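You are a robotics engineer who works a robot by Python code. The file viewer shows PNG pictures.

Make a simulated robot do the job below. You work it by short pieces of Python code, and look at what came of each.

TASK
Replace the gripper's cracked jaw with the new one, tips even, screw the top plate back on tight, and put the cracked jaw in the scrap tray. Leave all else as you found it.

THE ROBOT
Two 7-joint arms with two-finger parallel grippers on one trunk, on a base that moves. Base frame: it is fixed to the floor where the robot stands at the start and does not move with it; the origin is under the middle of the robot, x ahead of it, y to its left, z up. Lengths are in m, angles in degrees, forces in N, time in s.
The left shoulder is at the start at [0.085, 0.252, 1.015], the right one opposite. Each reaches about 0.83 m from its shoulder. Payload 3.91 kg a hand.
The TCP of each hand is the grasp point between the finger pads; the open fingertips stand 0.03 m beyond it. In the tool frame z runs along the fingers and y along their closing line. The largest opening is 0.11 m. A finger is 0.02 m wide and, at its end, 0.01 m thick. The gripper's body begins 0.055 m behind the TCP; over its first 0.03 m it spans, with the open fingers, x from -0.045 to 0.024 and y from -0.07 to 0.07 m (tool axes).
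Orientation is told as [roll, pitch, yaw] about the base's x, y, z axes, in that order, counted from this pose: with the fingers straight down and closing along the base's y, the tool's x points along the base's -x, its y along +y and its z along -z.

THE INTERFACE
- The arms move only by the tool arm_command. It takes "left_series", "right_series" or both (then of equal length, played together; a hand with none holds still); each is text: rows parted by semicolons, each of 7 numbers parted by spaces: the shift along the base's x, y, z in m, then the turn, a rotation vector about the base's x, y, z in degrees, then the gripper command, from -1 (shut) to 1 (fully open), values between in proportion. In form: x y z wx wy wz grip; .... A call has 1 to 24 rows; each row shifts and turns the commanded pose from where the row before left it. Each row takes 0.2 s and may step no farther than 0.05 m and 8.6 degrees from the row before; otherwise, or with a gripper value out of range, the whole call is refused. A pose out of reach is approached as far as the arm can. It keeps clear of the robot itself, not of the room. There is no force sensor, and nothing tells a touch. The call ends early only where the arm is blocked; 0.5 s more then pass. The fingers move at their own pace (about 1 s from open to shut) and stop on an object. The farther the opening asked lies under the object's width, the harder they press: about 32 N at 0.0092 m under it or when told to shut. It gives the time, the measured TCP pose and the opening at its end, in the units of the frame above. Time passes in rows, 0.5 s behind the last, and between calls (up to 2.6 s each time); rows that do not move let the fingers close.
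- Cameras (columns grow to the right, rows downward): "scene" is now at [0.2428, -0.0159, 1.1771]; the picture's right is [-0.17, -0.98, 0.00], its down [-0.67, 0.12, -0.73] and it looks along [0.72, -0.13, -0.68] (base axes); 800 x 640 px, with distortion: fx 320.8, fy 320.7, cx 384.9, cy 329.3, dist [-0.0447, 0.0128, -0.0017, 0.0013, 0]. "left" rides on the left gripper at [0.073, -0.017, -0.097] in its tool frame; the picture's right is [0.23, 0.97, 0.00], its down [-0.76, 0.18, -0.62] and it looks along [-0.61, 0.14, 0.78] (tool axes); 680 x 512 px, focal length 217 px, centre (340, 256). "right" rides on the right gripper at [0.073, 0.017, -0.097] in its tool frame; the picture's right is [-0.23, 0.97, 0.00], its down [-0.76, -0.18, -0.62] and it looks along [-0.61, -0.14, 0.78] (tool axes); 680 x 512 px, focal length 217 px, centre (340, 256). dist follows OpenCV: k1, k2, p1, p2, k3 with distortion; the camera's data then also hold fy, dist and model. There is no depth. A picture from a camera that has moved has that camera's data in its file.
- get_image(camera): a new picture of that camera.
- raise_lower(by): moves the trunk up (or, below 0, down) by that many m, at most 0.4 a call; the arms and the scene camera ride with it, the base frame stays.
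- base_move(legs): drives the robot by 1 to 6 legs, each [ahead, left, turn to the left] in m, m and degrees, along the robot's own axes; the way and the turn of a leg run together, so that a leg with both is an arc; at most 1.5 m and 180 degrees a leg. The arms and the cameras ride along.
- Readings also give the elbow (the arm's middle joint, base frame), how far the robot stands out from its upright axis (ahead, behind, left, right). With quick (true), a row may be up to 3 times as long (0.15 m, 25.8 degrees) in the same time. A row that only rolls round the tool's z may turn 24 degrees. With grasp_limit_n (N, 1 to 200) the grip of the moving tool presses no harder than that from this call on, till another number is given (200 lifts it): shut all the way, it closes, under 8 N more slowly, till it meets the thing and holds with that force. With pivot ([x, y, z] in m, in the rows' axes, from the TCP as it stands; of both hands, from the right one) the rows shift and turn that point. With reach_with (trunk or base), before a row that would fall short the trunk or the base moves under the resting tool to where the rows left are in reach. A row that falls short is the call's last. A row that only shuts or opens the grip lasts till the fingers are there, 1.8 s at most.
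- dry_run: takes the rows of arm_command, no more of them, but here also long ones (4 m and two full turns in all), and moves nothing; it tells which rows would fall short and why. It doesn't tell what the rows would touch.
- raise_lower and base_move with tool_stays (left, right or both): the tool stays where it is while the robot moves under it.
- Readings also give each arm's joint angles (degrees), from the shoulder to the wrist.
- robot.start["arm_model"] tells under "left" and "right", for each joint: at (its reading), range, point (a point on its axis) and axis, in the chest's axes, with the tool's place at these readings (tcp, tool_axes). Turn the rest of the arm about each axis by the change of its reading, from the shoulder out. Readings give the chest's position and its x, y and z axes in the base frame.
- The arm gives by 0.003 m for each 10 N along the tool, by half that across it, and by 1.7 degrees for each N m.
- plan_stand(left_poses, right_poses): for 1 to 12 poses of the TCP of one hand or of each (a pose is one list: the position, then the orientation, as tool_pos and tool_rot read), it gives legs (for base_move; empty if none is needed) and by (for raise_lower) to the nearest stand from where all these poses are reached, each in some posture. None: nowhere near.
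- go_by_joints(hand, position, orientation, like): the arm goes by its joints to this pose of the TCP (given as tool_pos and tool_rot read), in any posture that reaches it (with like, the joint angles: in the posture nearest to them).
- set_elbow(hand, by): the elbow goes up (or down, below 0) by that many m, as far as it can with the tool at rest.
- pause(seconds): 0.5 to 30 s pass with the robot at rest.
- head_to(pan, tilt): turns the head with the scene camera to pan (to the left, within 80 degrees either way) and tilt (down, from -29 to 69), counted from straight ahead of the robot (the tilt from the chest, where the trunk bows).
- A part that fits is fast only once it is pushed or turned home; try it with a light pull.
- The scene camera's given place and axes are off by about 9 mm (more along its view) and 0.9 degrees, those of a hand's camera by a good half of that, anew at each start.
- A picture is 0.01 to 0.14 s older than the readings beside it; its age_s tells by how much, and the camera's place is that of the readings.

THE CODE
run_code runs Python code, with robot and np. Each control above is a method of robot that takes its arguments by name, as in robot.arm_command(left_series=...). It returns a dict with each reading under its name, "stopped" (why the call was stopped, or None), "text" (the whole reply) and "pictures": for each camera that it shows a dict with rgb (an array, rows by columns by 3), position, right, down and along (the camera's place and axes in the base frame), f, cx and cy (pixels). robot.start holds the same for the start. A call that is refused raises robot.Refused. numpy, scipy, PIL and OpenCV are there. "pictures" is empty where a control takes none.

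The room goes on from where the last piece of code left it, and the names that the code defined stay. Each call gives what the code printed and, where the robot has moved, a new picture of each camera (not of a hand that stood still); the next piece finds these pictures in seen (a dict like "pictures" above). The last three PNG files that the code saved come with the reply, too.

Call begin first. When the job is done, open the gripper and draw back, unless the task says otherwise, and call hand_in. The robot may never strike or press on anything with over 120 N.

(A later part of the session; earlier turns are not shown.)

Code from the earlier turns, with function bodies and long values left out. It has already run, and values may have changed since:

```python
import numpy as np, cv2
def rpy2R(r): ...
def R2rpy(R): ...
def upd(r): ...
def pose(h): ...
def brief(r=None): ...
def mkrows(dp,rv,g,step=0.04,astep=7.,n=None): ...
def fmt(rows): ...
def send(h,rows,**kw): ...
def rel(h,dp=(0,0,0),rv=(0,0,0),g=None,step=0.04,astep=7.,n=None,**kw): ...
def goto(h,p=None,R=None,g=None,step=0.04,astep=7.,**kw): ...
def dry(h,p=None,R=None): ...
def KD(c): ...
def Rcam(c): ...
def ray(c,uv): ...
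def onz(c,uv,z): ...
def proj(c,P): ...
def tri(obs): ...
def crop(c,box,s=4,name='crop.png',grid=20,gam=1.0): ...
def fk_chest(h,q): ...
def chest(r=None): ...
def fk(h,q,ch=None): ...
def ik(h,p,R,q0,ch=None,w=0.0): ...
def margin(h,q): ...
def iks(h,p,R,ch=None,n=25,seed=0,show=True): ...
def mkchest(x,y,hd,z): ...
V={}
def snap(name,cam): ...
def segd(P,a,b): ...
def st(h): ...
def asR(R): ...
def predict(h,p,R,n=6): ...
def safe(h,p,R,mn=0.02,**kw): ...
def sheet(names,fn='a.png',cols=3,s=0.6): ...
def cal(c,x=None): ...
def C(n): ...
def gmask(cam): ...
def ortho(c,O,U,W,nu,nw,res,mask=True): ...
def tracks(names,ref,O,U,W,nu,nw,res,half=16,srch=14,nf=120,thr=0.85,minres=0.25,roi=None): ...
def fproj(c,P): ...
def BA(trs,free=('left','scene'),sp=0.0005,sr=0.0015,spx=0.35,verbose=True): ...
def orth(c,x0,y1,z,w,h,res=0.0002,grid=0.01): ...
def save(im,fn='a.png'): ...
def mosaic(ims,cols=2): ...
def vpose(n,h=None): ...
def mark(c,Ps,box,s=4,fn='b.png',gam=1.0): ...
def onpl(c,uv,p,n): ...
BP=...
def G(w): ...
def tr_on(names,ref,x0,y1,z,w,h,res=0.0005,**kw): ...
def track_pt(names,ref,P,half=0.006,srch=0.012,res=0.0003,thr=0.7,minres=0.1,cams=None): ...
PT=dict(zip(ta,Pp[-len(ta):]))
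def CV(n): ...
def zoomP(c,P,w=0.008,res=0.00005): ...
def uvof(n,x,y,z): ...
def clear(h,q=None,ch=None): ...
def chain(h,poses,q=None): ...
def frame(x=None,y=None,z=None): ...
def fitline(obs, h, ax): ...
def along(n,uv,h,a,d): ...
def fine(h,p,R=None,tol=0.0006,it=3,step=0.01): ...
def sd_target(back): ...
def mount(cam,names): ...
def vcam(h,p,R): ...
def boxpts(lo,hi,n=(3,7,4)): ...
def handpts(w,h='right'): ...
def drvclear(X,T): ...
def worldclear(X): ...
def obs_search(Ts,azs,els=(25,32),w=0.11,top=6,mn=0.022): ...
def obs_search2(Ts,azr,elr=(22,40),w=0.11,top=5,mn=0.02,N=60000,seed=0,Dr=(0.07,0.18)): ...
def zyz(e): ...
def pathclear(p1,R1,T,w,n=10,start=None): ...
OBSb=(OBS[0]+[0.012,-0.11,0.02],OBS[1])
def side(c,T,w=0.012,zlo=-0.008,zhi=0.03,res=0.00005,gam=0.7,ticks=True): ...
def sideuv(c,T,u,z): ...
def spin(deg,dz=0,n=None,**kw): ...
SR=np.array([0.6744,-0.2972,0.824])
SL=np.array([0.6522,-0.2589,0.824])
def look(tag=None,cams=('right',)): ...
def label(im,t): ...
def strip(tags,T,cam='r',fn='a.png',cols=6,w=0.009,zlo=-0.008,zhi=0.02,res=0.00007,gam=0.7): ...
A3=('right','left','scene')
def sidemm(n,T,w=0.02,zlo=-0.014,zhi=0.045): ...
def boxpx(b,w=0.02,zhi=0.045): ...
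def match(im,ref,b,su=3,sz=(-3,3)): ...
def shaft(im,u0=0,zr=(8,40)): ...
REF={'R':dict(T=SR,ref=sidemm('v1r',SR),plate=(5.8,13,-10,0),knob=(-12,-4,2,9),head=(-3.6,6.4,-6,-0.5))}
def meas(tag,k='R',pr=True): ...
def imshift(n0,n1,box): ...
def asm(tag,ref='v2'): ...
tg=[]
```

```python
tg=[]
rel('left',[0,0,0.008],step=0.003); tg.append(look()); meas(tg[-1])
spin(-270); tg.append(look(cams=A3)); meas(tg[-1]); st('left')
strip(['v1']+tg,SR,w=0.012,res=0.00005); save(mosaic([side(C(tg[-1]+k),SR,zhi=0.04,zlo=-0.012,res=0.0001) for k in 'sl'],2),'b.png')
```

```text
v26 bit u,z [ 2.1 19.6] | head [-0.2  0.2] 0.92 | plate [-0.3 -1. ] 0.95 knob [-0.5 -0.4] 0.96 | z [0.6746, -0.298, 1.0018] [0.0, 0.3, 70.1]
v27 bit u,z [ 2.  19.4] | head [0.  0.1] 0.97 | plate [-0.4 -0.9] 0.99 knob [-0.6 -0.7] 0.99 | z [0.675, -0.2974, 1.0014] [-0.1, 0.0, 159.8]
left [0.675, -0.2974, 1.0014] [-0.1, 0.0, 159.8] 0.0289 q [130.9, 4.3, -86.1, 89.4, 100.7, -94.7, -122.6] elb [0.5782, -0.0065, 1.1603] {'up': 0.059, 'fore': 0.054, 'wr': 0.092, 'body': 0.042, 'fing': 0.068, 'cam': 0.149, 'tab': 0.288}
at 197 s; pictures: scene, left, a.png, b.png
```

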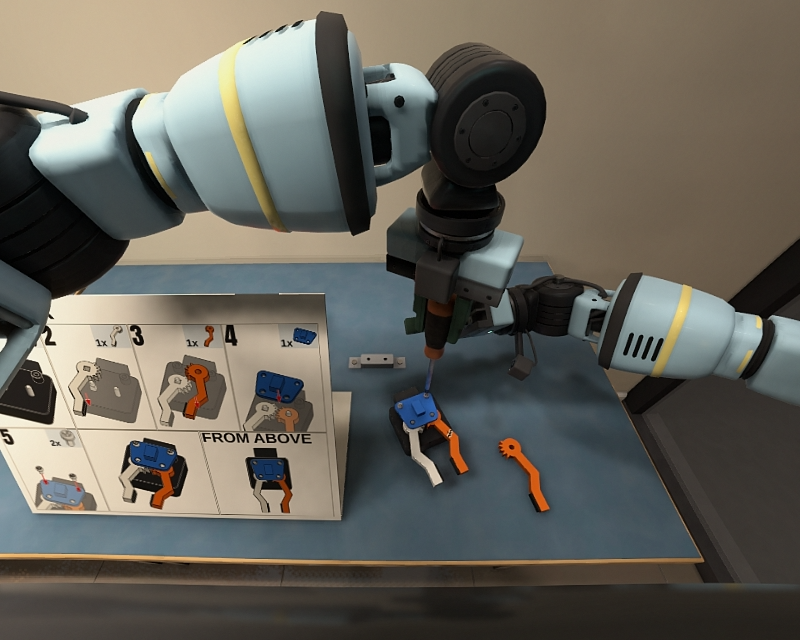

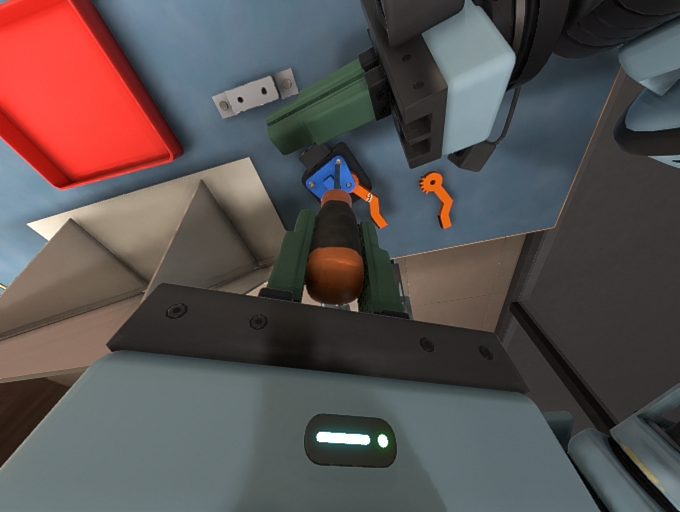

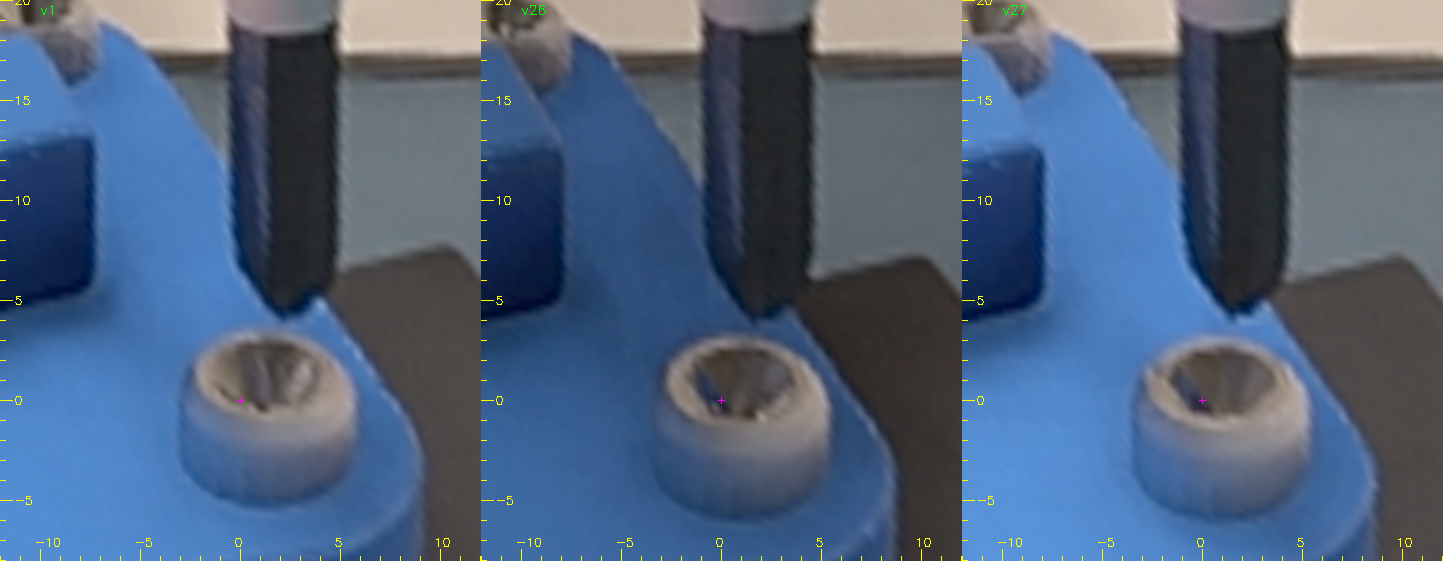

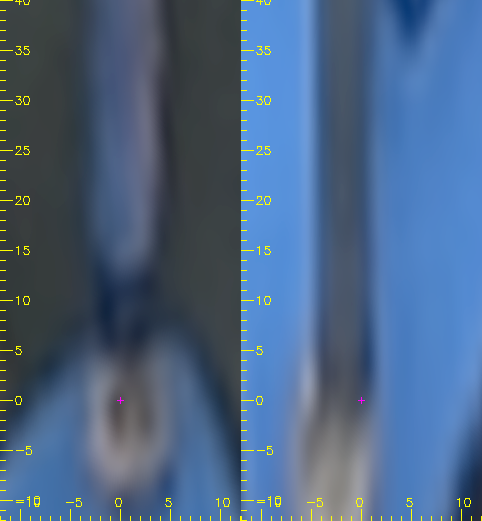

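```python
REF['R'].update(head=(-3.2,6.0,-2.5,3.6),knob=(-13,-5.5,2,15))
def meas2(tag,k):
    r=REF[k]; im=sidemm(tag+'r',r['T']); dk,sk=match(im,r['ref'],r['knob']); sh=shaft(im,u0=r.get('u0',1.4)+dk[0],zr=(9,40))
    hd,s2=match(im,r['ref'],r['head'],sz=(-3,16))
    rd=V[tag+'r']['rd']
    print(tag,'rise %.1f (m%.2f) bit-head u %.1f z %.1f | asm'%(hd[1]-dk[1],s2,sh[0]-hd[0]-r.get('u0',1.4),sh[1]-hd[1]),dk.round(1),sk,'| tcp',rd['left_tool_pos'],rd['left_tool_rot'])
    return dict(rise=hd[1]-dk[1],du=sh[0]-hd[0]-r.get('u0',1.4),dz=sh[1]-hd[1],asm=dk,m=s2)
def spin(deg,dz=0,**kw): return rel('left',[0,0,dz],[0,0,deg],astep=8.4,**kw)
def unstroke(k,down=0.008,deg=270):
    rel('left',[0,0,-down],step=0.002); t1=look(); m1=meas2(t1,k)
    if not (11<m1['dz']<14.5): print('not seated'); return False,[t1]
    spin(deg,dz=0.0005); t2=look(); meas2(t2,k); c1=min(clear('left').values())
    rel('left',[0,0,0.008],step=0.002); t3=look(); m3=meas2(t3,k)
    if m3['dz']<15.5: print('screw follows the bit'); return False,[t1,t2,t3]
    spin(-deg); c2=clear('left'); print('   clr',c1,{a:float(b) for a,b in c2.items()})
    return min(c2.values())>0.004 and min(c2['up'],c2['fore'])>0.02,[t1,t2,t3]
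meas2('v27','R'); rel('left',[-0.0003,0,0]); tg=[]
for i in range(2):
    ok,t=unstroke('R'); tg+=t
    if not ok: break
strip(tg,SR)
```

```text
v27 rise 0.3 (m0.90) bit-head u 0.7 z 18.9 | asm [-0.6 -0.7] 0.99 | tcp [0.675, -0.2974, 1.0014] [-0.1, 0.0, 159.8]
v28 rise 0.0 (m0.70) bit-head u -0.1 z 12.7 | asm [-0.6 -0.4] 0.99 | tcp [0.6733, -0.2982, 0.9966] [0.3, 0.1, 160.1]
v29 rise 0.9 (m0.65) bit-head u -0.1 z 12.6 | asm [-1.4  0.1] 0.98 | tcp [0.6739, -0.2969, 0.9968] [0.2, 0.1, 70.2]
v30 rise 0.8 (m0.71) bit-head u -0.3 z 18.0 | asm [-1.4 -0.5] 0.98 | tcp [0.6745, -0.297, 1.0027] [0.0, 0.5, 69.8]
   clr 0.056 {'up': 0.058, 'fore': 0.053, 'wr': 0.091, 'body': 0.041, 'fing': 0.067, 'cam': 0.148, 'tab': 0.289}
v31 rise 0.7 (m0.67) bit-head u -0.1 z 12.7 | asm [-1.1 -0.4] 0.99 | tcp [0.6743, -0.2979, 0.9964] [0.3, -0.1, 160.0]
v32 rise 1.6 (m0.63) bit-head u -0.1 z 12.5 | asm [-1.7 -0.2] 0.99 | tcp [0.6727, -0.2977, 0.9974] [0.3, 0.0, 70.2]
v33 rise 1.6 (m0.64) bit-head u 0.4 z 17.6 | asm [-1.5 -0.2] 0.99 | tcp [0.6752, -0.2987, 1.0023] [0.1, 0.2, 70.1]
   clr 0.057 {'up': 0.055, 'fore': 0.05, 'wr': 0.091, 'body': 0.041, 'fing': 0.068, 'cam': 0.148, 'tab': 0.288}
at 232 s; pictures: scene, a.png
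```

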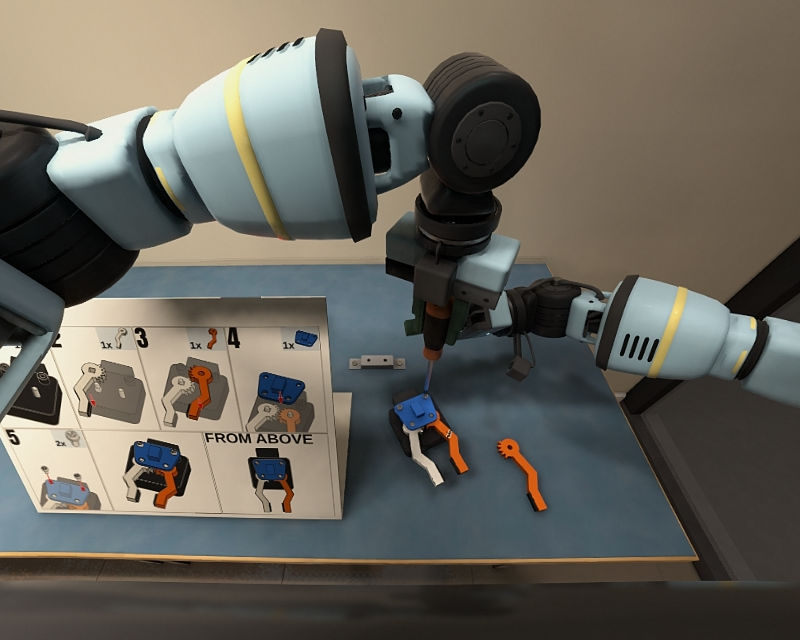

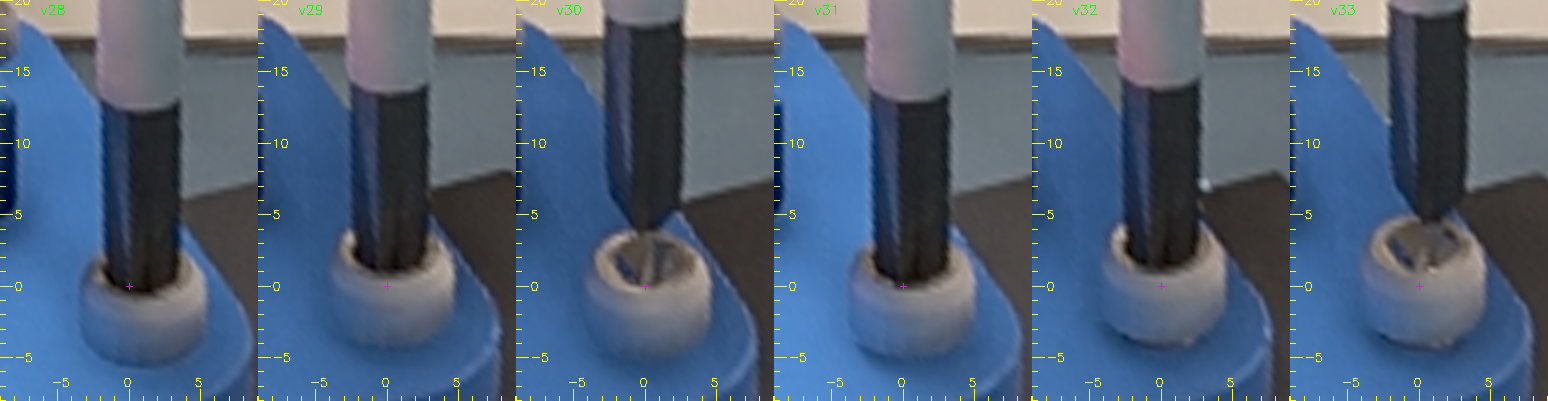

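```python
REF['R'].update(head=(-3.6,6.4,-0.6,3.8))
def meas2(tag,k):
    r=REF[k]; im=sidemm(tag+'r',r['T']); dk,sk=match(im,r['ref'],r['knob'],su=4,sz=(-4,4)); sh=shaft(im,u0=r.get('u0',1.4)+dk[0],zr=(9,40))
    # head: grey (not blue) columns beside the bit
    g=im; u=r.get('u0',1.4)+dk[0]
    T=r['ref'][boxpx(r['head'])]; b=r['head']; W=im[boxpx((b[0]-4,b[1]+4,b[2]-4,b[3]+16))]
    ch=lambda a: (a[...,2]-a[...,0])/(a.sum(2)+30)
    M=np.ones(T.shape[:2],np.float32); cx=T.shape[1]//2; M[:,cx-30:cx+30]=0
    ft_=lambda a: np.dstack([np.clip(ch(a),0,0.25)*4,np.zeros(a.shape[:2]),np.zeros(a.shape[:2])]).astype(np.float32)[...,0]
    rr=cv2.matchTemplate(ft_(W),ft_(T),cv2.TM_SQDIFF,mask=M)
    hd,s2=match(im,r['ref'],r['head'],su=4,sz=(-4,16))
    rd=V[tag+'r']['rd']
    print(tag,'rise %.1f (m%.2f) bit-head u %.1f z %.1f | bit-asm z %.1f asm'%(hd[1]-dk[1],s2,sh[0]-hd[0]-r.get('u0',1.4),sh[1]-hd[1],sh[1]-dk[1]),dk.round(1),sk,'| tcp',rd['left_tool_pos'],rd['left_tool_rot'])
    return dict(rise=hd[1]-dk[1],du=sh[0]-hd[0]-r.get('u0',1.4),dz=sh[1]-hd[1],asm=dk,m=s2,bz=sh[1]-dk[1])
REF['R'].update(head=(-3.2,6.0,-2.5,3.6))
def unstroke(k,down=0.008,deg=270):
    rel('left',[0,0,-down],step=0.002); t1=look(); m1=meas2(t1,k)
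    if not (11<m1['dz']<14.5): print('not seated'); return False,[t1]
    spin(deg,dz=0.00058); t2=look(); meas2(t2,k); c1=min(clear('left').values())
    rel('left',[0,0,0.008],step=0.002); t3=look(); m3=meas2(t3,k)
    if m3['dz']<15.5: print('screw follows the bit'); return False,[t1,t2,t3]
    spin(-deg); c2=clear('left'); print('   clr',c1,{a:float(b) for a,b in c2.items()})
    return min(c2.values())>0.004 and min(c2['up'],c2['fore'])>0.02,[t1,t2,t3]
tg=[]; brief()
for i in range(4):
    ok,t=unstroke('R'); tg+=t
    if not ok: break
strip(tg,SR,zhi=0.025)
```

```text
left [0.6743, -0.2973, 1.0033] [0.0, 0.0, 159.7] open 0.0289 q [128.4, 4.3, -84.7, 89.4, 98.8, -96.1, -122.6] elb [0.5802, -0.0031, 1.1558]
right [0.7337, -0.2857, 0.918] [86.8, -32.2, 17.8] open 0.0023 q [102.7, 41.0, -95.5, 88.9, -1.5, 48.5, 128.1] elb [0.6077, -0.7056, 1.0209]
stopped: None | t 231.8 | base [0.2196, -0.3091, 8.6] chest [0.2724, -0.3005, 1.1118] travel [-0.364, 0.15]
v34 rise 1.5 (m0.65) bit-head u -0.1 z 12.6 | bit-asm z 14.1 asm [-1.5 -0.3] 0.99 | tcp [0.6726, -0.2978, 0.9968] [0.1, -0.3, 159.9]
v35 rise 2.4 (m0.62) bit-head u -0.1 z 12.4 | bit-asm z 14.8 asm [-2.  -0.2] 0.99 | tcp [0.6731, -0.2972, 0.9981] [0.4, -0.1, 70.2]
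v36 rise 2.2 (m0.65) bit-head u -0.1 z 17.7 | bit-asm z 19.9 asm [-1.8 -0.7] 0.99 | tcp [0.6724, -0.2982, 1.004] [0.1, 0.3, 69.9]
   clr 0.057 {'up': 0.051, 'fore': 0.046, 'wr': 0.093, 'body': 0.043, 'fing': 0.069, 'cam': 0.149, 'tab': 0.289}
v37 rise 2.2 (m0.61) bit-head u -0.1 z 12.7 | bit-asm z 14.9 asm [-1.2 -0.8] 0.99 | tcp [0.6752, -0.2967, 0.9965] [0.3, -0.1, 160.0]
v38 rise 3.3 (m0.63) bit-head u 0.0 z 12.3 | bit-asm z 15.6 asm [-2.2 -0.3] 0.99 | tcp [0.6751, -0.2964, 0.997] [0.4, 0.0, 70.0]
v39 rise 3.0 (m0.62) bit-head u 0.3 z 16.6 | bit-asm z 19.6 asm [-1.6 -1. ] 0.99 | tcp [0.674, -0.2981, 1.0016] [0.1, 0.4, 69.8]
   clr 0.056 {'up': 0.048, 'fore': 0.043, 'wr': 0.091, 'body': 0.04, 'fing': 0.066, 'cam': 0.147, 'tab': 0.289}
v40 rise 2.9 (m0.62) bit-head u -0.1 z 12.6 | bit-asm z 15.5 asm [-1.6 -1. ] 0.99 | tcp [0.6734, -0.298, 0.9977] [0.3, 0.4, 160.1]
v41 rise 3.4 (m0.62) bit-head u -0.1 z 12.5 | bit-asm z 15.9 asm [-2.7 -0.5] 0.99 | tcp [0.6731, -0.298, 0.998] [0.2, -0.1, 69.9]
v42 rise 3.5 (m0.62) bit-head u 0.3 z 15.8 | bit-asm z 19.3 asm [-1.9 -0.5] 0.99 | tcp [0.674, -0.2986, 1.0015] [0.0, -0.1, 69.7]
   clr 0.059 {'up': 0.045, 'fore': 0.04, 'wr': 0.092, 'body': 0.042, 'fing': 0.068, 'cam': 0.148, 'tab': 0.289}
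v43 rise 3.6 (m0.63) bit-head u -0.1 z 13.4 | bit-asm z 17.0 asm [-2.  -0.6] 0.99 | tcp [0.6742, -0.2979, 0.9982] [0.0, -0.1, 160.1]
v44 rise -0.4 (m0.53) bit-head u -0.2 z 12.3 | bit-asm z 11.9 asm [1.3 4. ] 0.33 | tcp [0.6734, -0.2966, 0.9982] [-0.2, -0.2, 69.6]
v45 rise -1.0 (m0.55) bit-head u 0.7 z 16.2 | bit-asm z 15.2 asm [1.9 4. ] 0.37 | tcp [0.6747, -0.2965, 1.002] [0.0, 0.3, 70.1]
   clr 0.057 {'up': 0.042, 'fore': 0.037, 'wr': 0.091, 'body': 0.04, 'fing': 0.067, 'cam': 0.147, 'tab': 0.289}
at 301 s; pictures: scene, a.png
```

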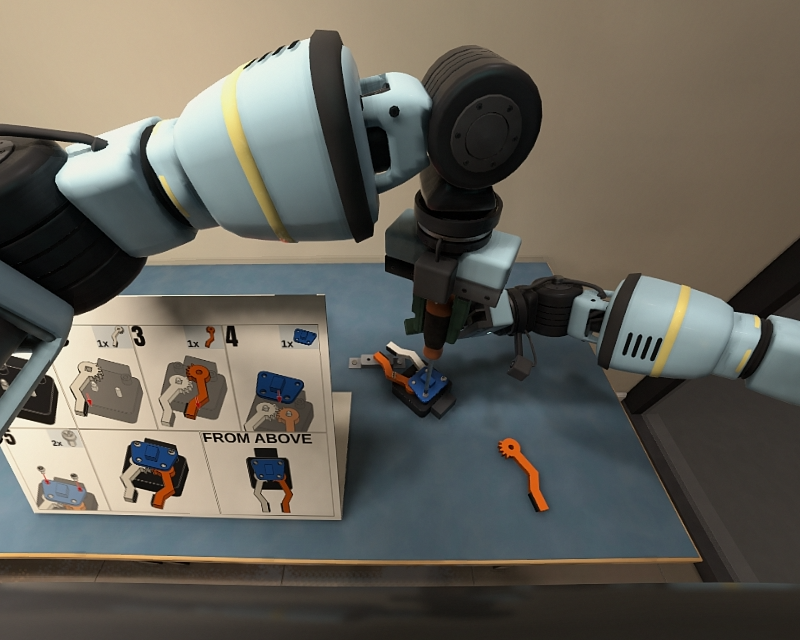

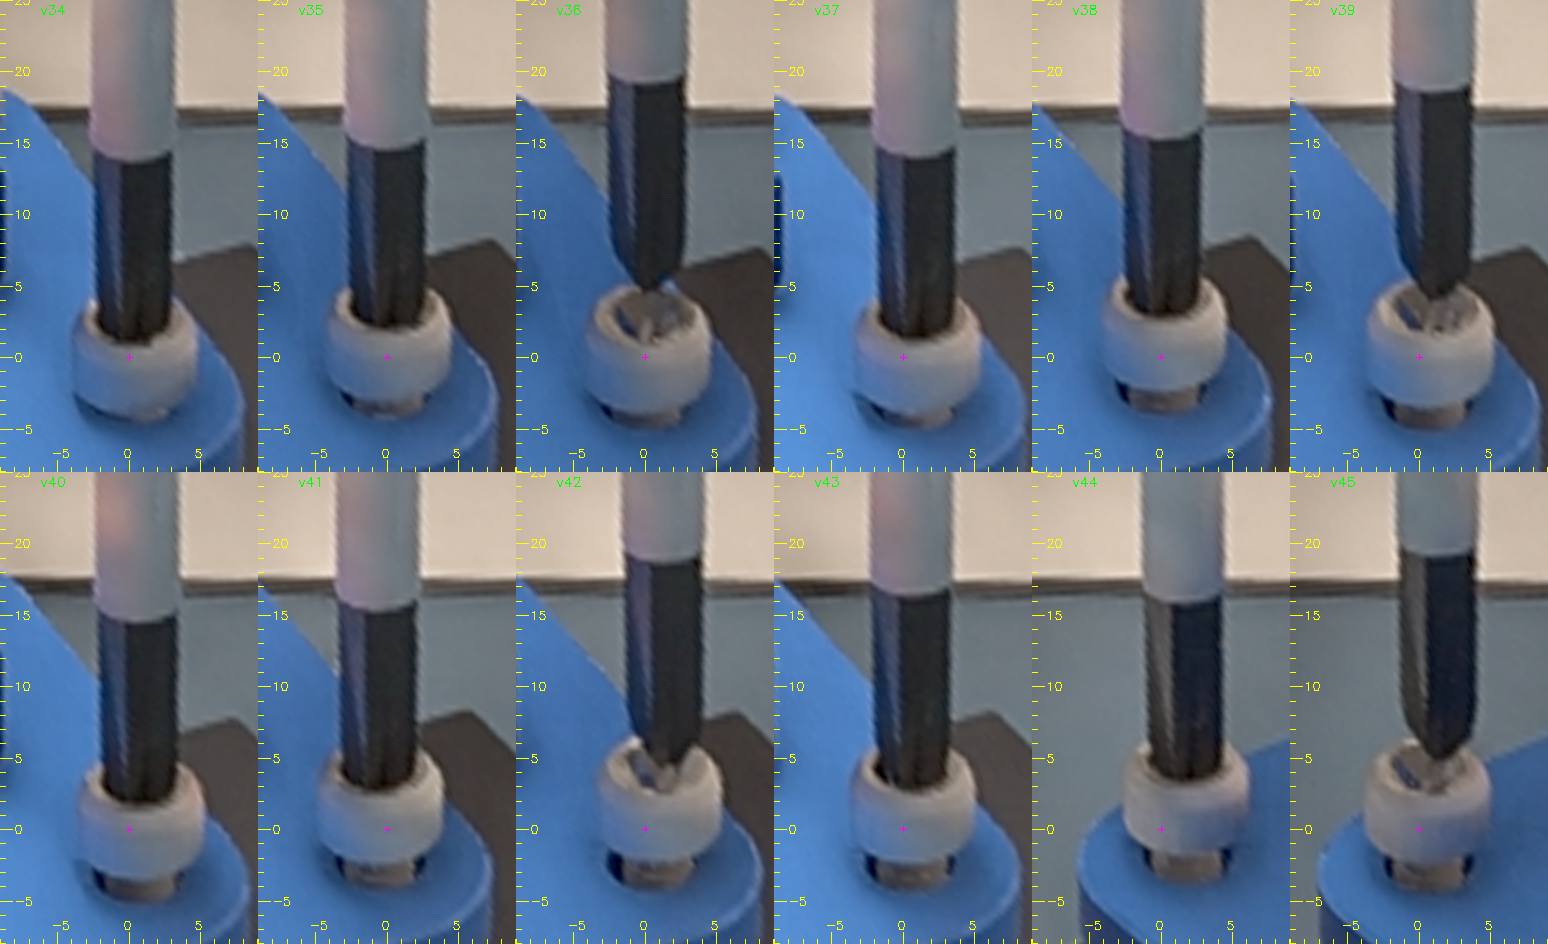

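```python
rel('left',[0,0,0.015],step=0.004); t=look(cams=A3); st('left')
r=upd(robot.set_elbow(hand='left',by=0.05)); st('left')
crop(V[t+'r'],(60,0,300,240),4,'a.png',gam=0.7); strip(['v42','v45',t],SR,w=0.014,zlo=-0.018,zhi=0.012,res=0.00005,fn='b.png'); crop(V[t+'s'],(330,320,570,530),4,'c.png',gam=0.8);
```

```text
left [0.6733, -0.2983, 1.0177] [0.1, 0.1, 159.9] 0.0289 q [128.1, 3.7, -80.7, 88.6, 98.1, -99.8, -122.1] elb [0.5791, -0.0111, 1.1514] {'up': 0.05, 'fore': 0.045, 'wr': 0.1, 'body': 0.049, 'fing': 0.067, 'cam': 0.153, 'tab': 0.297}
left [0.6752, -0.2979, 1.0175] [0.1, 0.0, 159.9] 0.0289 q [136.5, 4.4, -92.1, 88.7, 107.0, -89.5, -124.4] elb [0.5688, -0.0076, 1.2004] {'up': 0.099, 'fore': 0.092, 'wr': 0.101, 'body': 0.05, 'fing': 0.07, 'cam': 0.155, 'tab': 0.303}
at 303 s; pictures: scene, left, a.png, b.png, c.png
```

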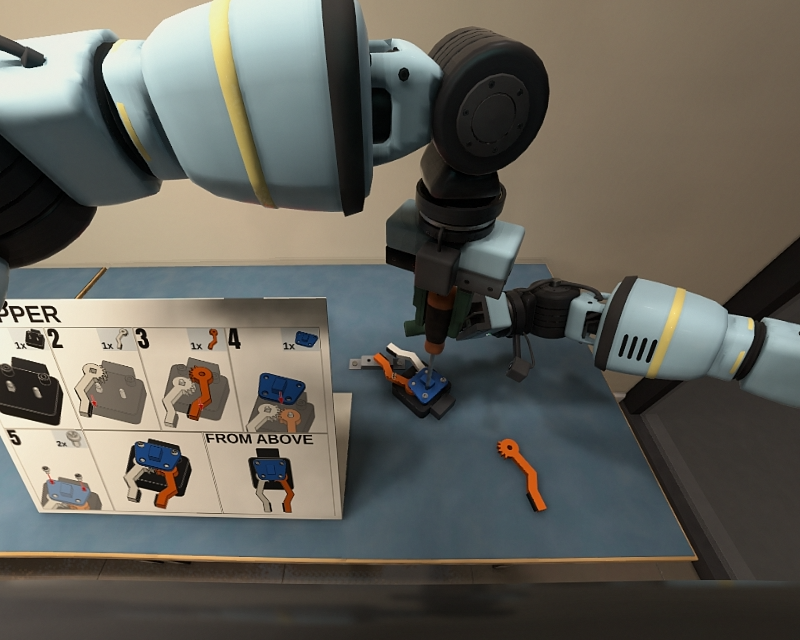

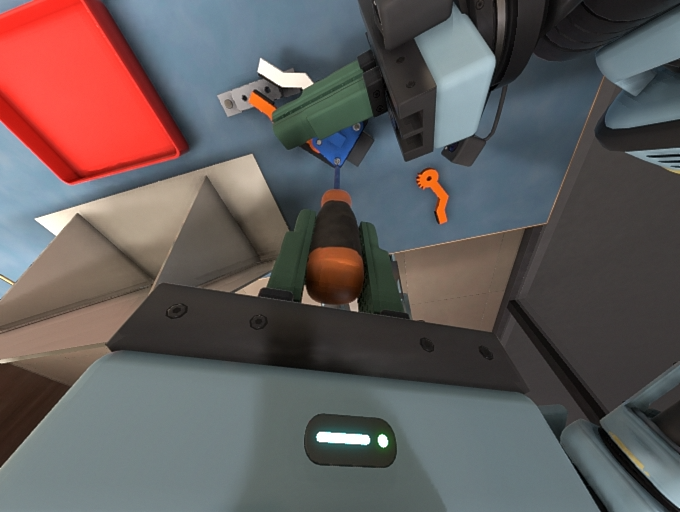

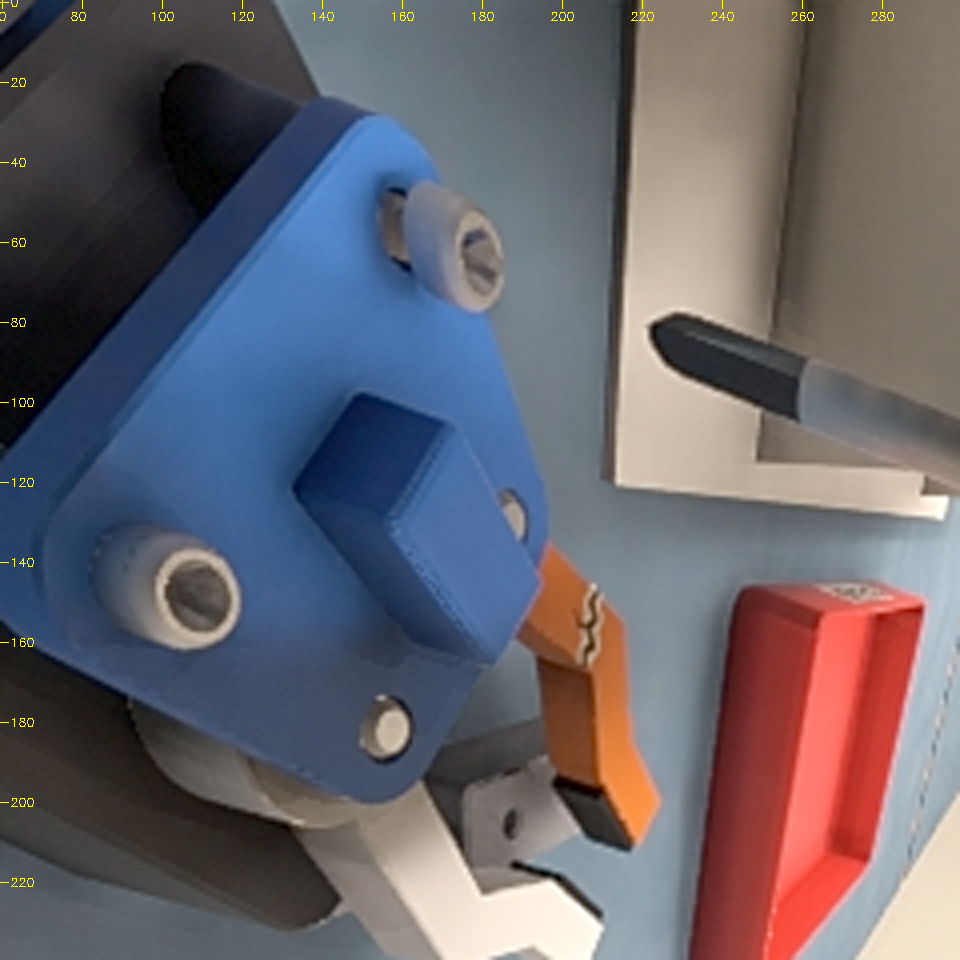

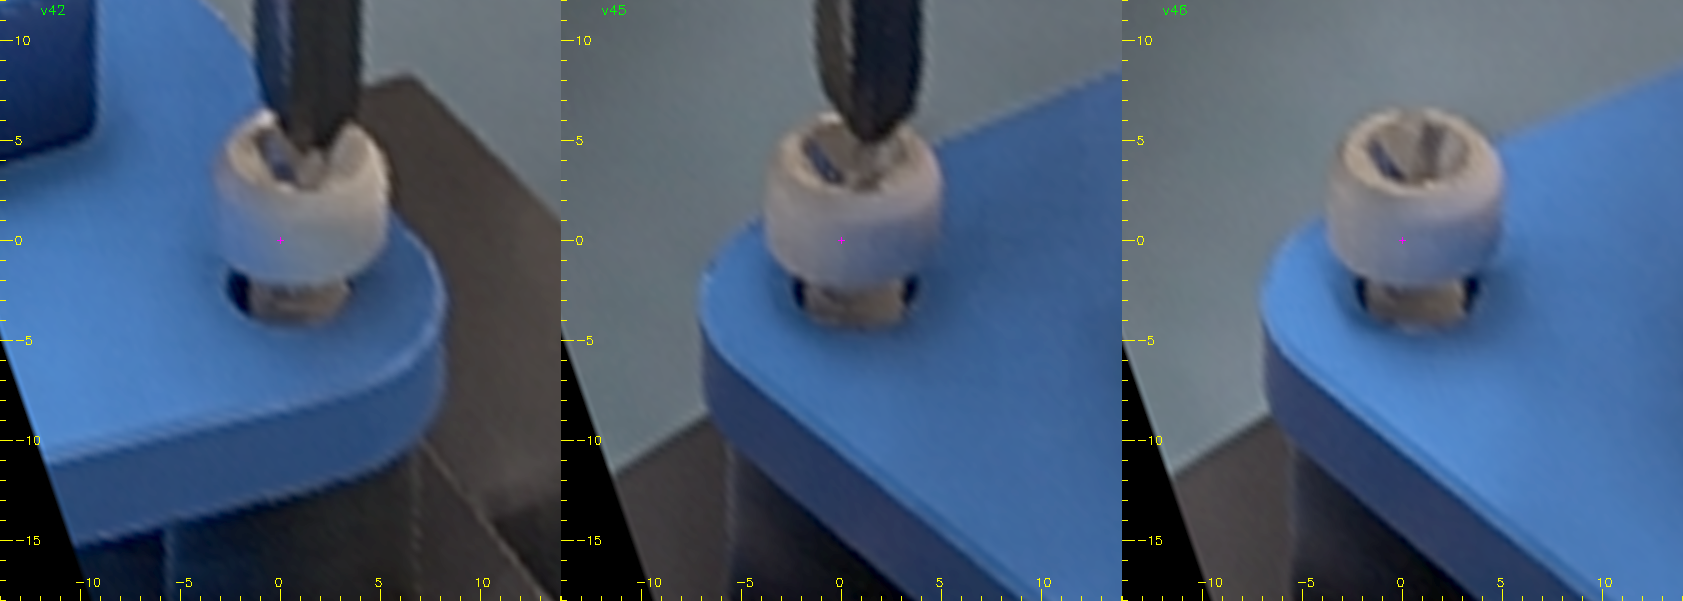

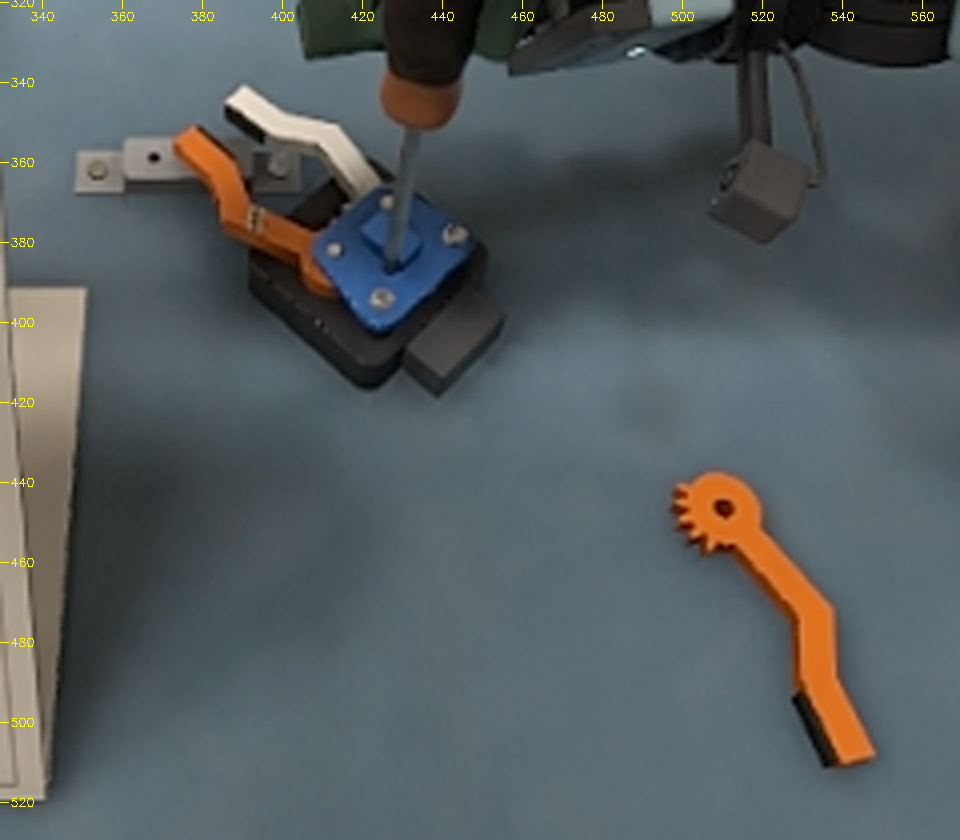

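```python
snap('s13','scene')
safe('right',OBSb[0]+[-0.02,-0.06,0.03],OBSb[1]); st('right')
spin(180); rel('left',[0,0,0.08]); st('left')
def drvboard(p0,p1):
    return min(segd(BP,p+[0,0,-0.18],p)-0.017 for p in np.linspace(np.array(p0),np.array(p1),12))
for p in ([0.73,-0.25,1.11],[0.72,0.0,1.12]):
    print(drvboard(pose('left')[0],p)); safe('left',p,[0,0,-20]); st('left')
q=chain('right',[([0.70,-0.44,0.97],[0,-45,70]),([0.70,-0.36,0.95],[0,0,55])])
```

```text
right [0.7223, -0.4558, 0.9699] [86.1, -31.9, 17.8] 0.0023 q [108.7, 65.1, -94.6, 96.7, -3.6, 64.8, 133.9] elb [0.5314, -0.8097, 1.0597] {'up': 0.403, 'fore': 0.412, 'wr': 0.353, 'body': 0.339, 'fing': 0.257, 'cam': 0.367, 'tab': 0.122}
left [0.6733, -0.2956, 1.0979] [0.0, 0.1, -20.1] 0.0289 q [154.0, 2.8, -98.6, 81.7, 124.4, -89.1, 47.6] elb [0.5344, -0.0205, 1.2751] {'up': 0.179, 'fore': 0.173, 'wr': 0.156, 'body': 0.121, 'fing': 0.071, 'cam': 0.166, 'tab': 0.385}
0.09364570451790986
left [0.729, -0.2497, 1.1095] [0.0, 0.1, -20.1] 0.0289 q [152.2, 4.8, -99.0, 71.1, 121.7, -94.9, 36.6] elb [0.5409, -0.007, 1.2587] {'up': 0.161, 'fore': 0.159, 'wr': 0.16, 'body': 0.143, 'fing': 0.102, 'cam': 0.149, 'tab': 0.396}
0.06672012030048896
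left [0.723, -0.0028, 1.1171] [0.1, 0.1, -20.1] 0.0289 q [154.5, 36.6, -103.6, 83.5, 115.9, -100.2, 17.5] elb [0.4675, 0.1594, 1.2393] {'up': 0.17, 'fore': 0.156, 'wr': 0.162, 'body': 0.137, 'fing': 0.076, 'cam': 0.148, 'tab': 0.387}
[0.7, -0.44, 0.97] [ 151.   70. -121.  130.  -78.   37.  172.] err 0.1 clr 0.129 elb [ 0.5  -0.83  1.14]
[0.7, -0.36, 0.95] [ 170.   11. -147.  105.  -32.   51.  172.] err 22.5 clr 0.112 elb [ 0.57 -0.56  1.32]
at 313 s; pictures: scene, right, left
```

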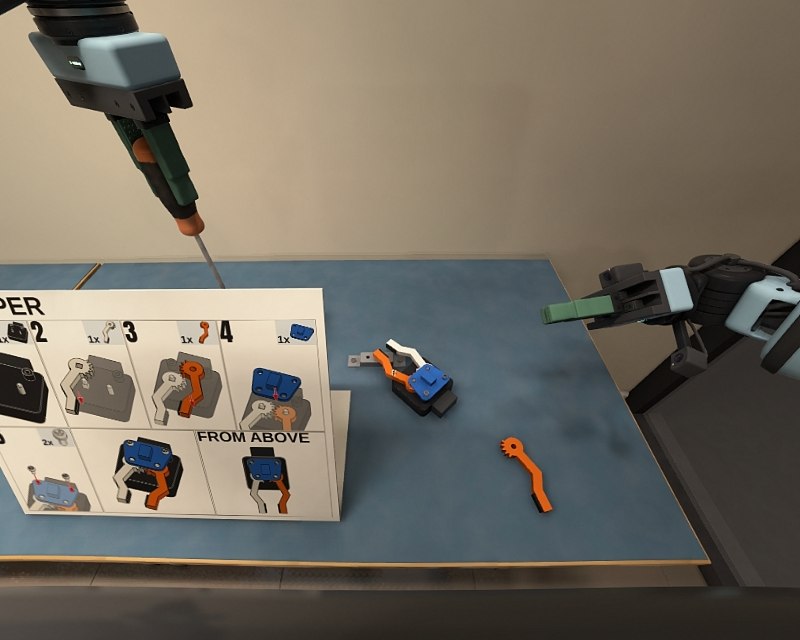

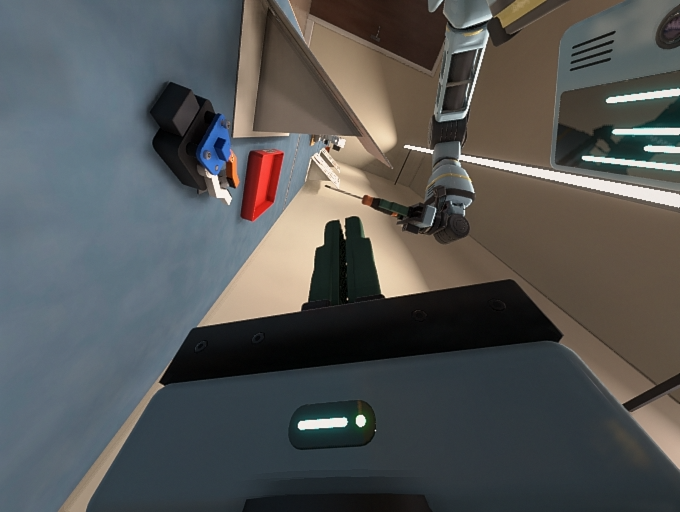

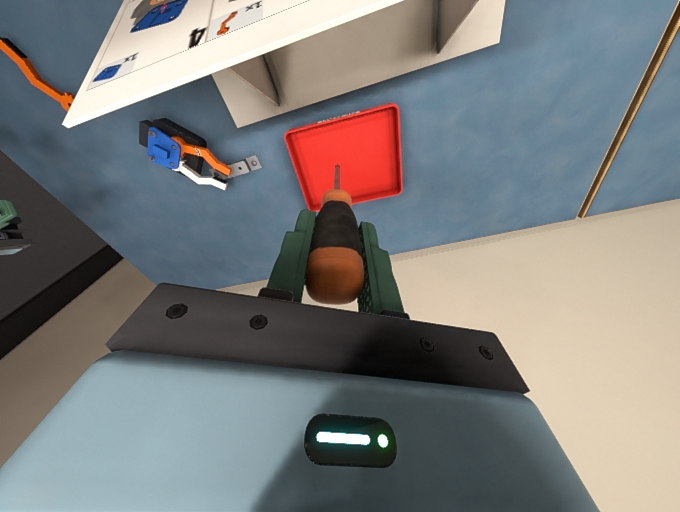

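```python
rel('right',[0,0,0.03])
q,e=ik('right',np.array([0.70,-0.46,1.0]),[0,0,55],[126,45,-80,115,100,-100,25],w=0.01); print(q,e)
r=upd(robot.go_by_joints(hand='right',position=[0.70,-0.46,1.0],orientation=[0,0,55],like=[float(x) for x in q])); st('right')
safe('right',[0.71,-0.29,0.90],[0,0,55],g=G(0.095)); st('right'); snap('r30','right')
save(orth(C('r30'),0.64,-0.19,0.803,0.15,0.17,res=0.0002))
```

```text
[ 127.00002593   49.03883755  -79.38617867  114.97394742  100.49531469
 -102.11301439   20.79103667] 0.00020415435759446287
right [0.6992, -0.4597, 1.0] [-0.1, -0.1, 55.2] 0.0023 q [124.6, 49.0, -77.0, 115.2, 99.5, -103.3, 20.9] elb [0.6002, -0.7429, 1.1122] {'up': 0.4, 'fore': 0.253, 'wr': 0.245, 'body': 0.205, 'fing': 0.231, 'cam': 0.308, 'tab': 0.261}
right [0.7126, -0.2916, 0.8981] [0.4, 0.0, 55.0] 0.0948 q [116.2, 21.6, -85.1, 98.9, 86.8, -93.9, 30.4] elb [0.6582, -0.5927, 1.067] {'up': 0.345, 'fore': 0.071, 'wr': 0.083, 'body': 0.057, 'fing': 0.085, 'cam': 0.136, 'tab': 0.183}
at 320 s; pictures: scene, right, a.png
```

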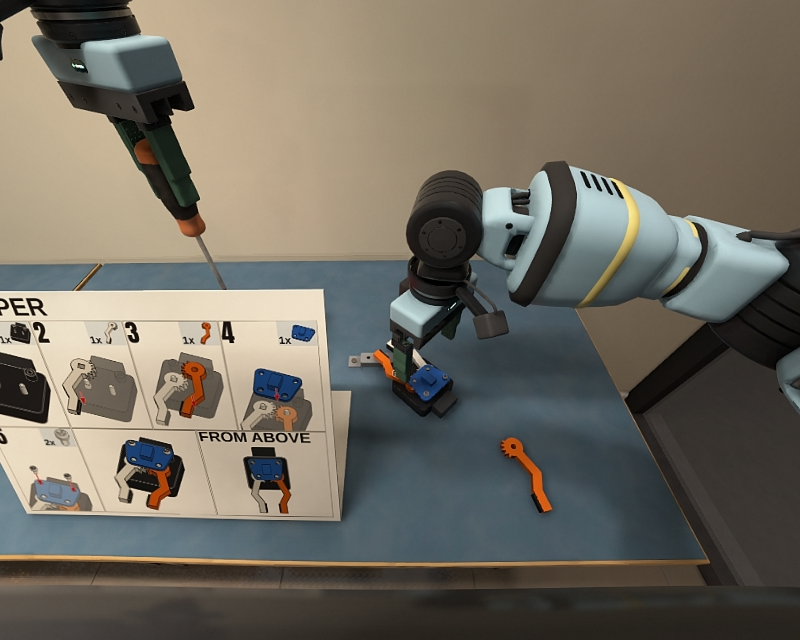

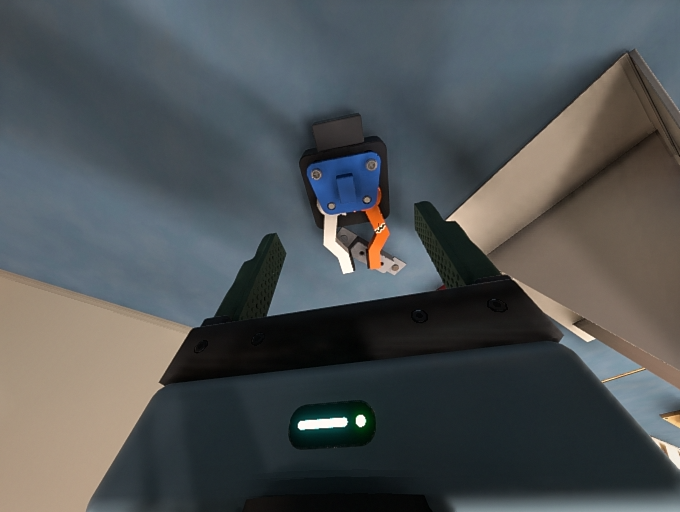

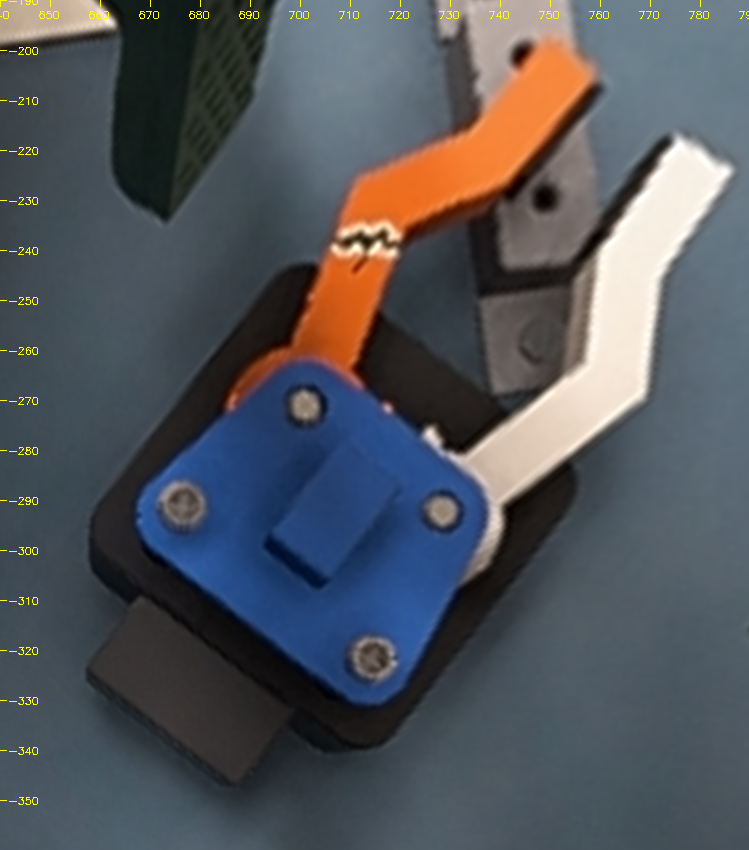

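```python
ASM0=dict(pinO=PT['pinO'].copy(),pinW=PT['pinW'].copy(),SR=SR.copy(),SL=SL.copy())
safe('right',[0.7065,-0.292,0.865],[0,0,52.4]); st('right'); snap('r31','right')
goto('right',[0.7065,-0.292,0.8155],step=0.012); st('right'); snap('r32','right')
save(mosaic([orth(C(n),0.64,-0.22,0.803,0.14,0.14,res=0.00025) for n in ['r31','r32']]))
```

```text
right [0.7072, -0.2931, 0.8663] [-0.4, 0.1, 52.3] 0.0948 q [113.2, 21.7, -86.9, 99.9, 83.1, -91.8, 33.9] elb [0.6576, -0.5963, 1.0513] {'up': 0.343, 'fore': 0.06, 'wr': 0.08, 'body': 0.066, 'fing': 0.092, 'cam': 0.132, 'tab': 0.151}
right [0.7048, -0.2894, 0.8162] [-0.3, 0.2, 52.3] 0.0948 q [108.6, 21.1, -89.5, 98.5, 78.2, -88.1, 33.6] elb [0.6508, -0.5908, 1.024] {'up': 0.339, 'fore': 0.061, 'wr': 0.081, 'body': 0.081, 'fing': 0.107, 'cam': 0.134, 'tab': 0.102}
at 322 s; pictures: scene, right, a.png
```

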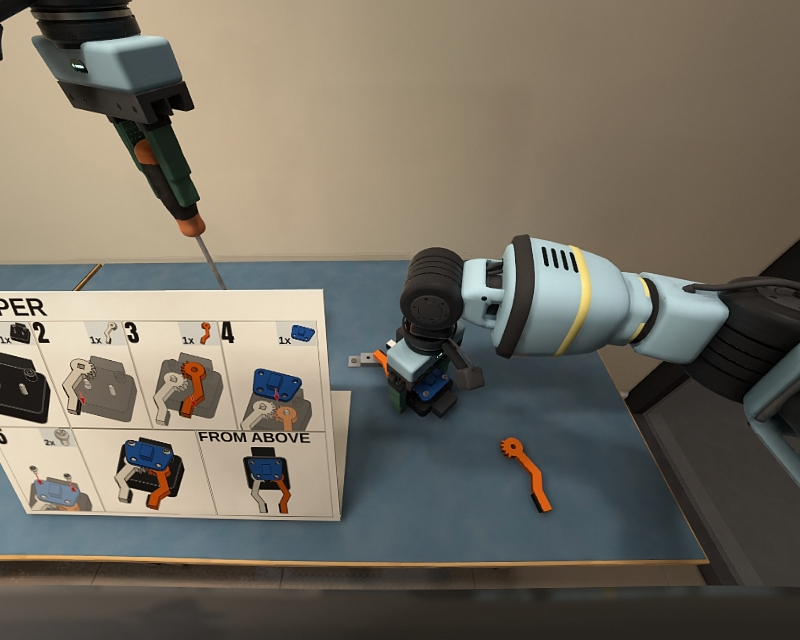

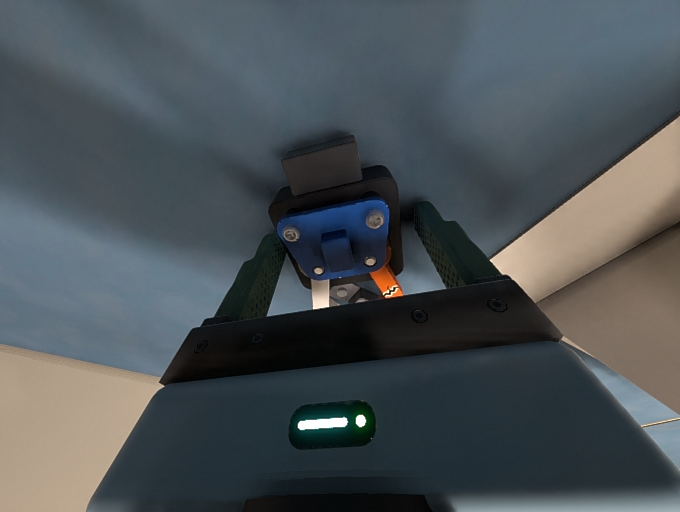

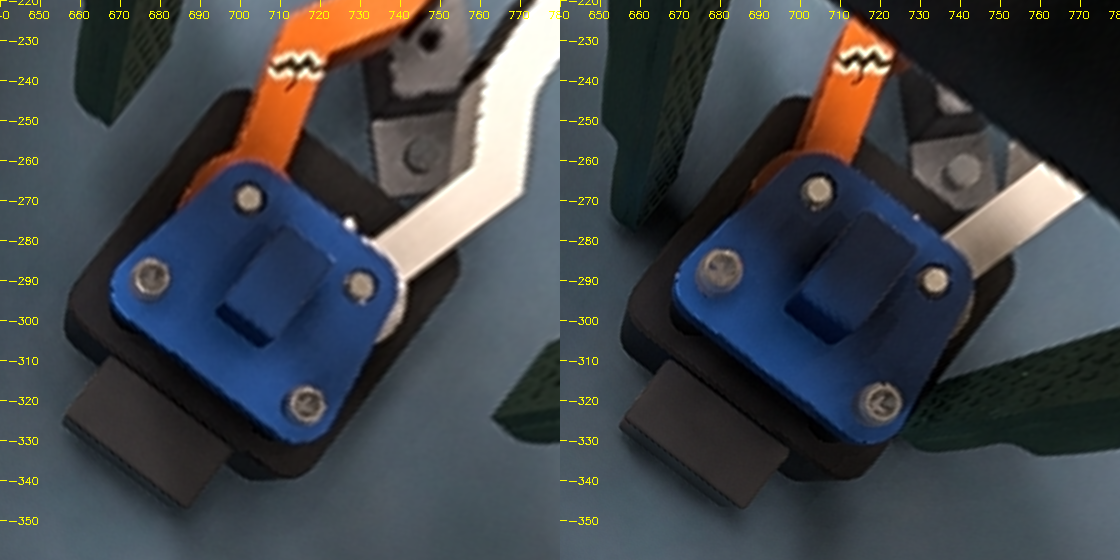

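```python
rel('right',[0.001,-0.0015,0]); rel('right',g=-1,n=1); rel('right',n=2); st('right'); snap('r33','right'); z0=pose('right')[0][2]
rel('right',[0,0,0.005],step=0.002); snap('r34','right'); print(imshift('r33','r34',(275,190,395,285)))
rel('right',[-0.02,-0.03,0],step=0.01); rel('right',[-0.006,-0.016,0],[0,0,37.6],astep=5); st('right'); snap('r35','right'); print(imshift('r33','r35',(275,190,395,285)))
rel('right',[0,0,z0-pose('right')[0][2]-0.0003],step=0.0015); st('right'); snap('r36','right'); print(imshift('r33','r36',(275,190,395,285)))
rel('right',g=G(0.095),n=3); rel('right',[0,0,0.06],step=0.02); st('right'); snap('r37','right')
save(orth(C('r37'),0.62,-0.24,0.820,0.12,0.16,res=0.0002))
```

```text
right [0.7054, -0.2901, 0.8154] [-0.4, 0.1, 52.4] 0.0754 q [108.5, 21.4, -89.5, 98.7, 78.1, -88.1, 33.6] elb [0.6512, -0.5954, 1.0246] {'up': 0.34, 'fore': 0.063, 'wr': 0.083, 'body': 0.082, 'fing': 0.108, 'cam': 0.136, 'tab': 0.102}
[-0.01 -0.05]
right [0.6796, -0.3375, 0.8202] [-0.2, 0.0, 89.9] 0.0754 q [110.6, 29.9, -92.3, 110.2, 79.1, -86.3, -0.7] elb [0.6432, -0.6442, 1.0368] {'up': 0.371, 'fore': 0.094, 'wr': 0.114, 'body': 0.107, 'fing': 0.146, 'cam': 0.208, 'tab': 0.107}
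[-0.24  0.03]
right [0.6797, -0.3379, 0.8164] [-0.4, 0.0, 89.7] 0.0754 q [110.1, 29.9, -92.5, 110.0, 78.6, -86.0, -0.6] elb [0.6449, -0.6421, 1.0357] {'up': 0.371, 'fore': 0.095, 'wr': 0.115, 'body': 0.107, 'fing': 0.147, 'cam': 0.209, 'tab': 0.102}
[-0.26  0.01]
right [0.6796, -0.3366, 0.8769] [-0.4, 0.0, 89.6] 0.0957 q [116.7, 30.3, -89.0, 111.9, 86.1, -90.4, 0.2] elb [0.6476, -0.6473, 1.0649] {'up': 0.374, 'fore': 0.094, 'wr': 0.113, 'body': 0.106, 'fing': 0.142, 'cam': 0.204, 'tab': 0.162}
at 331 s; pictures: scene, right, a.png
```

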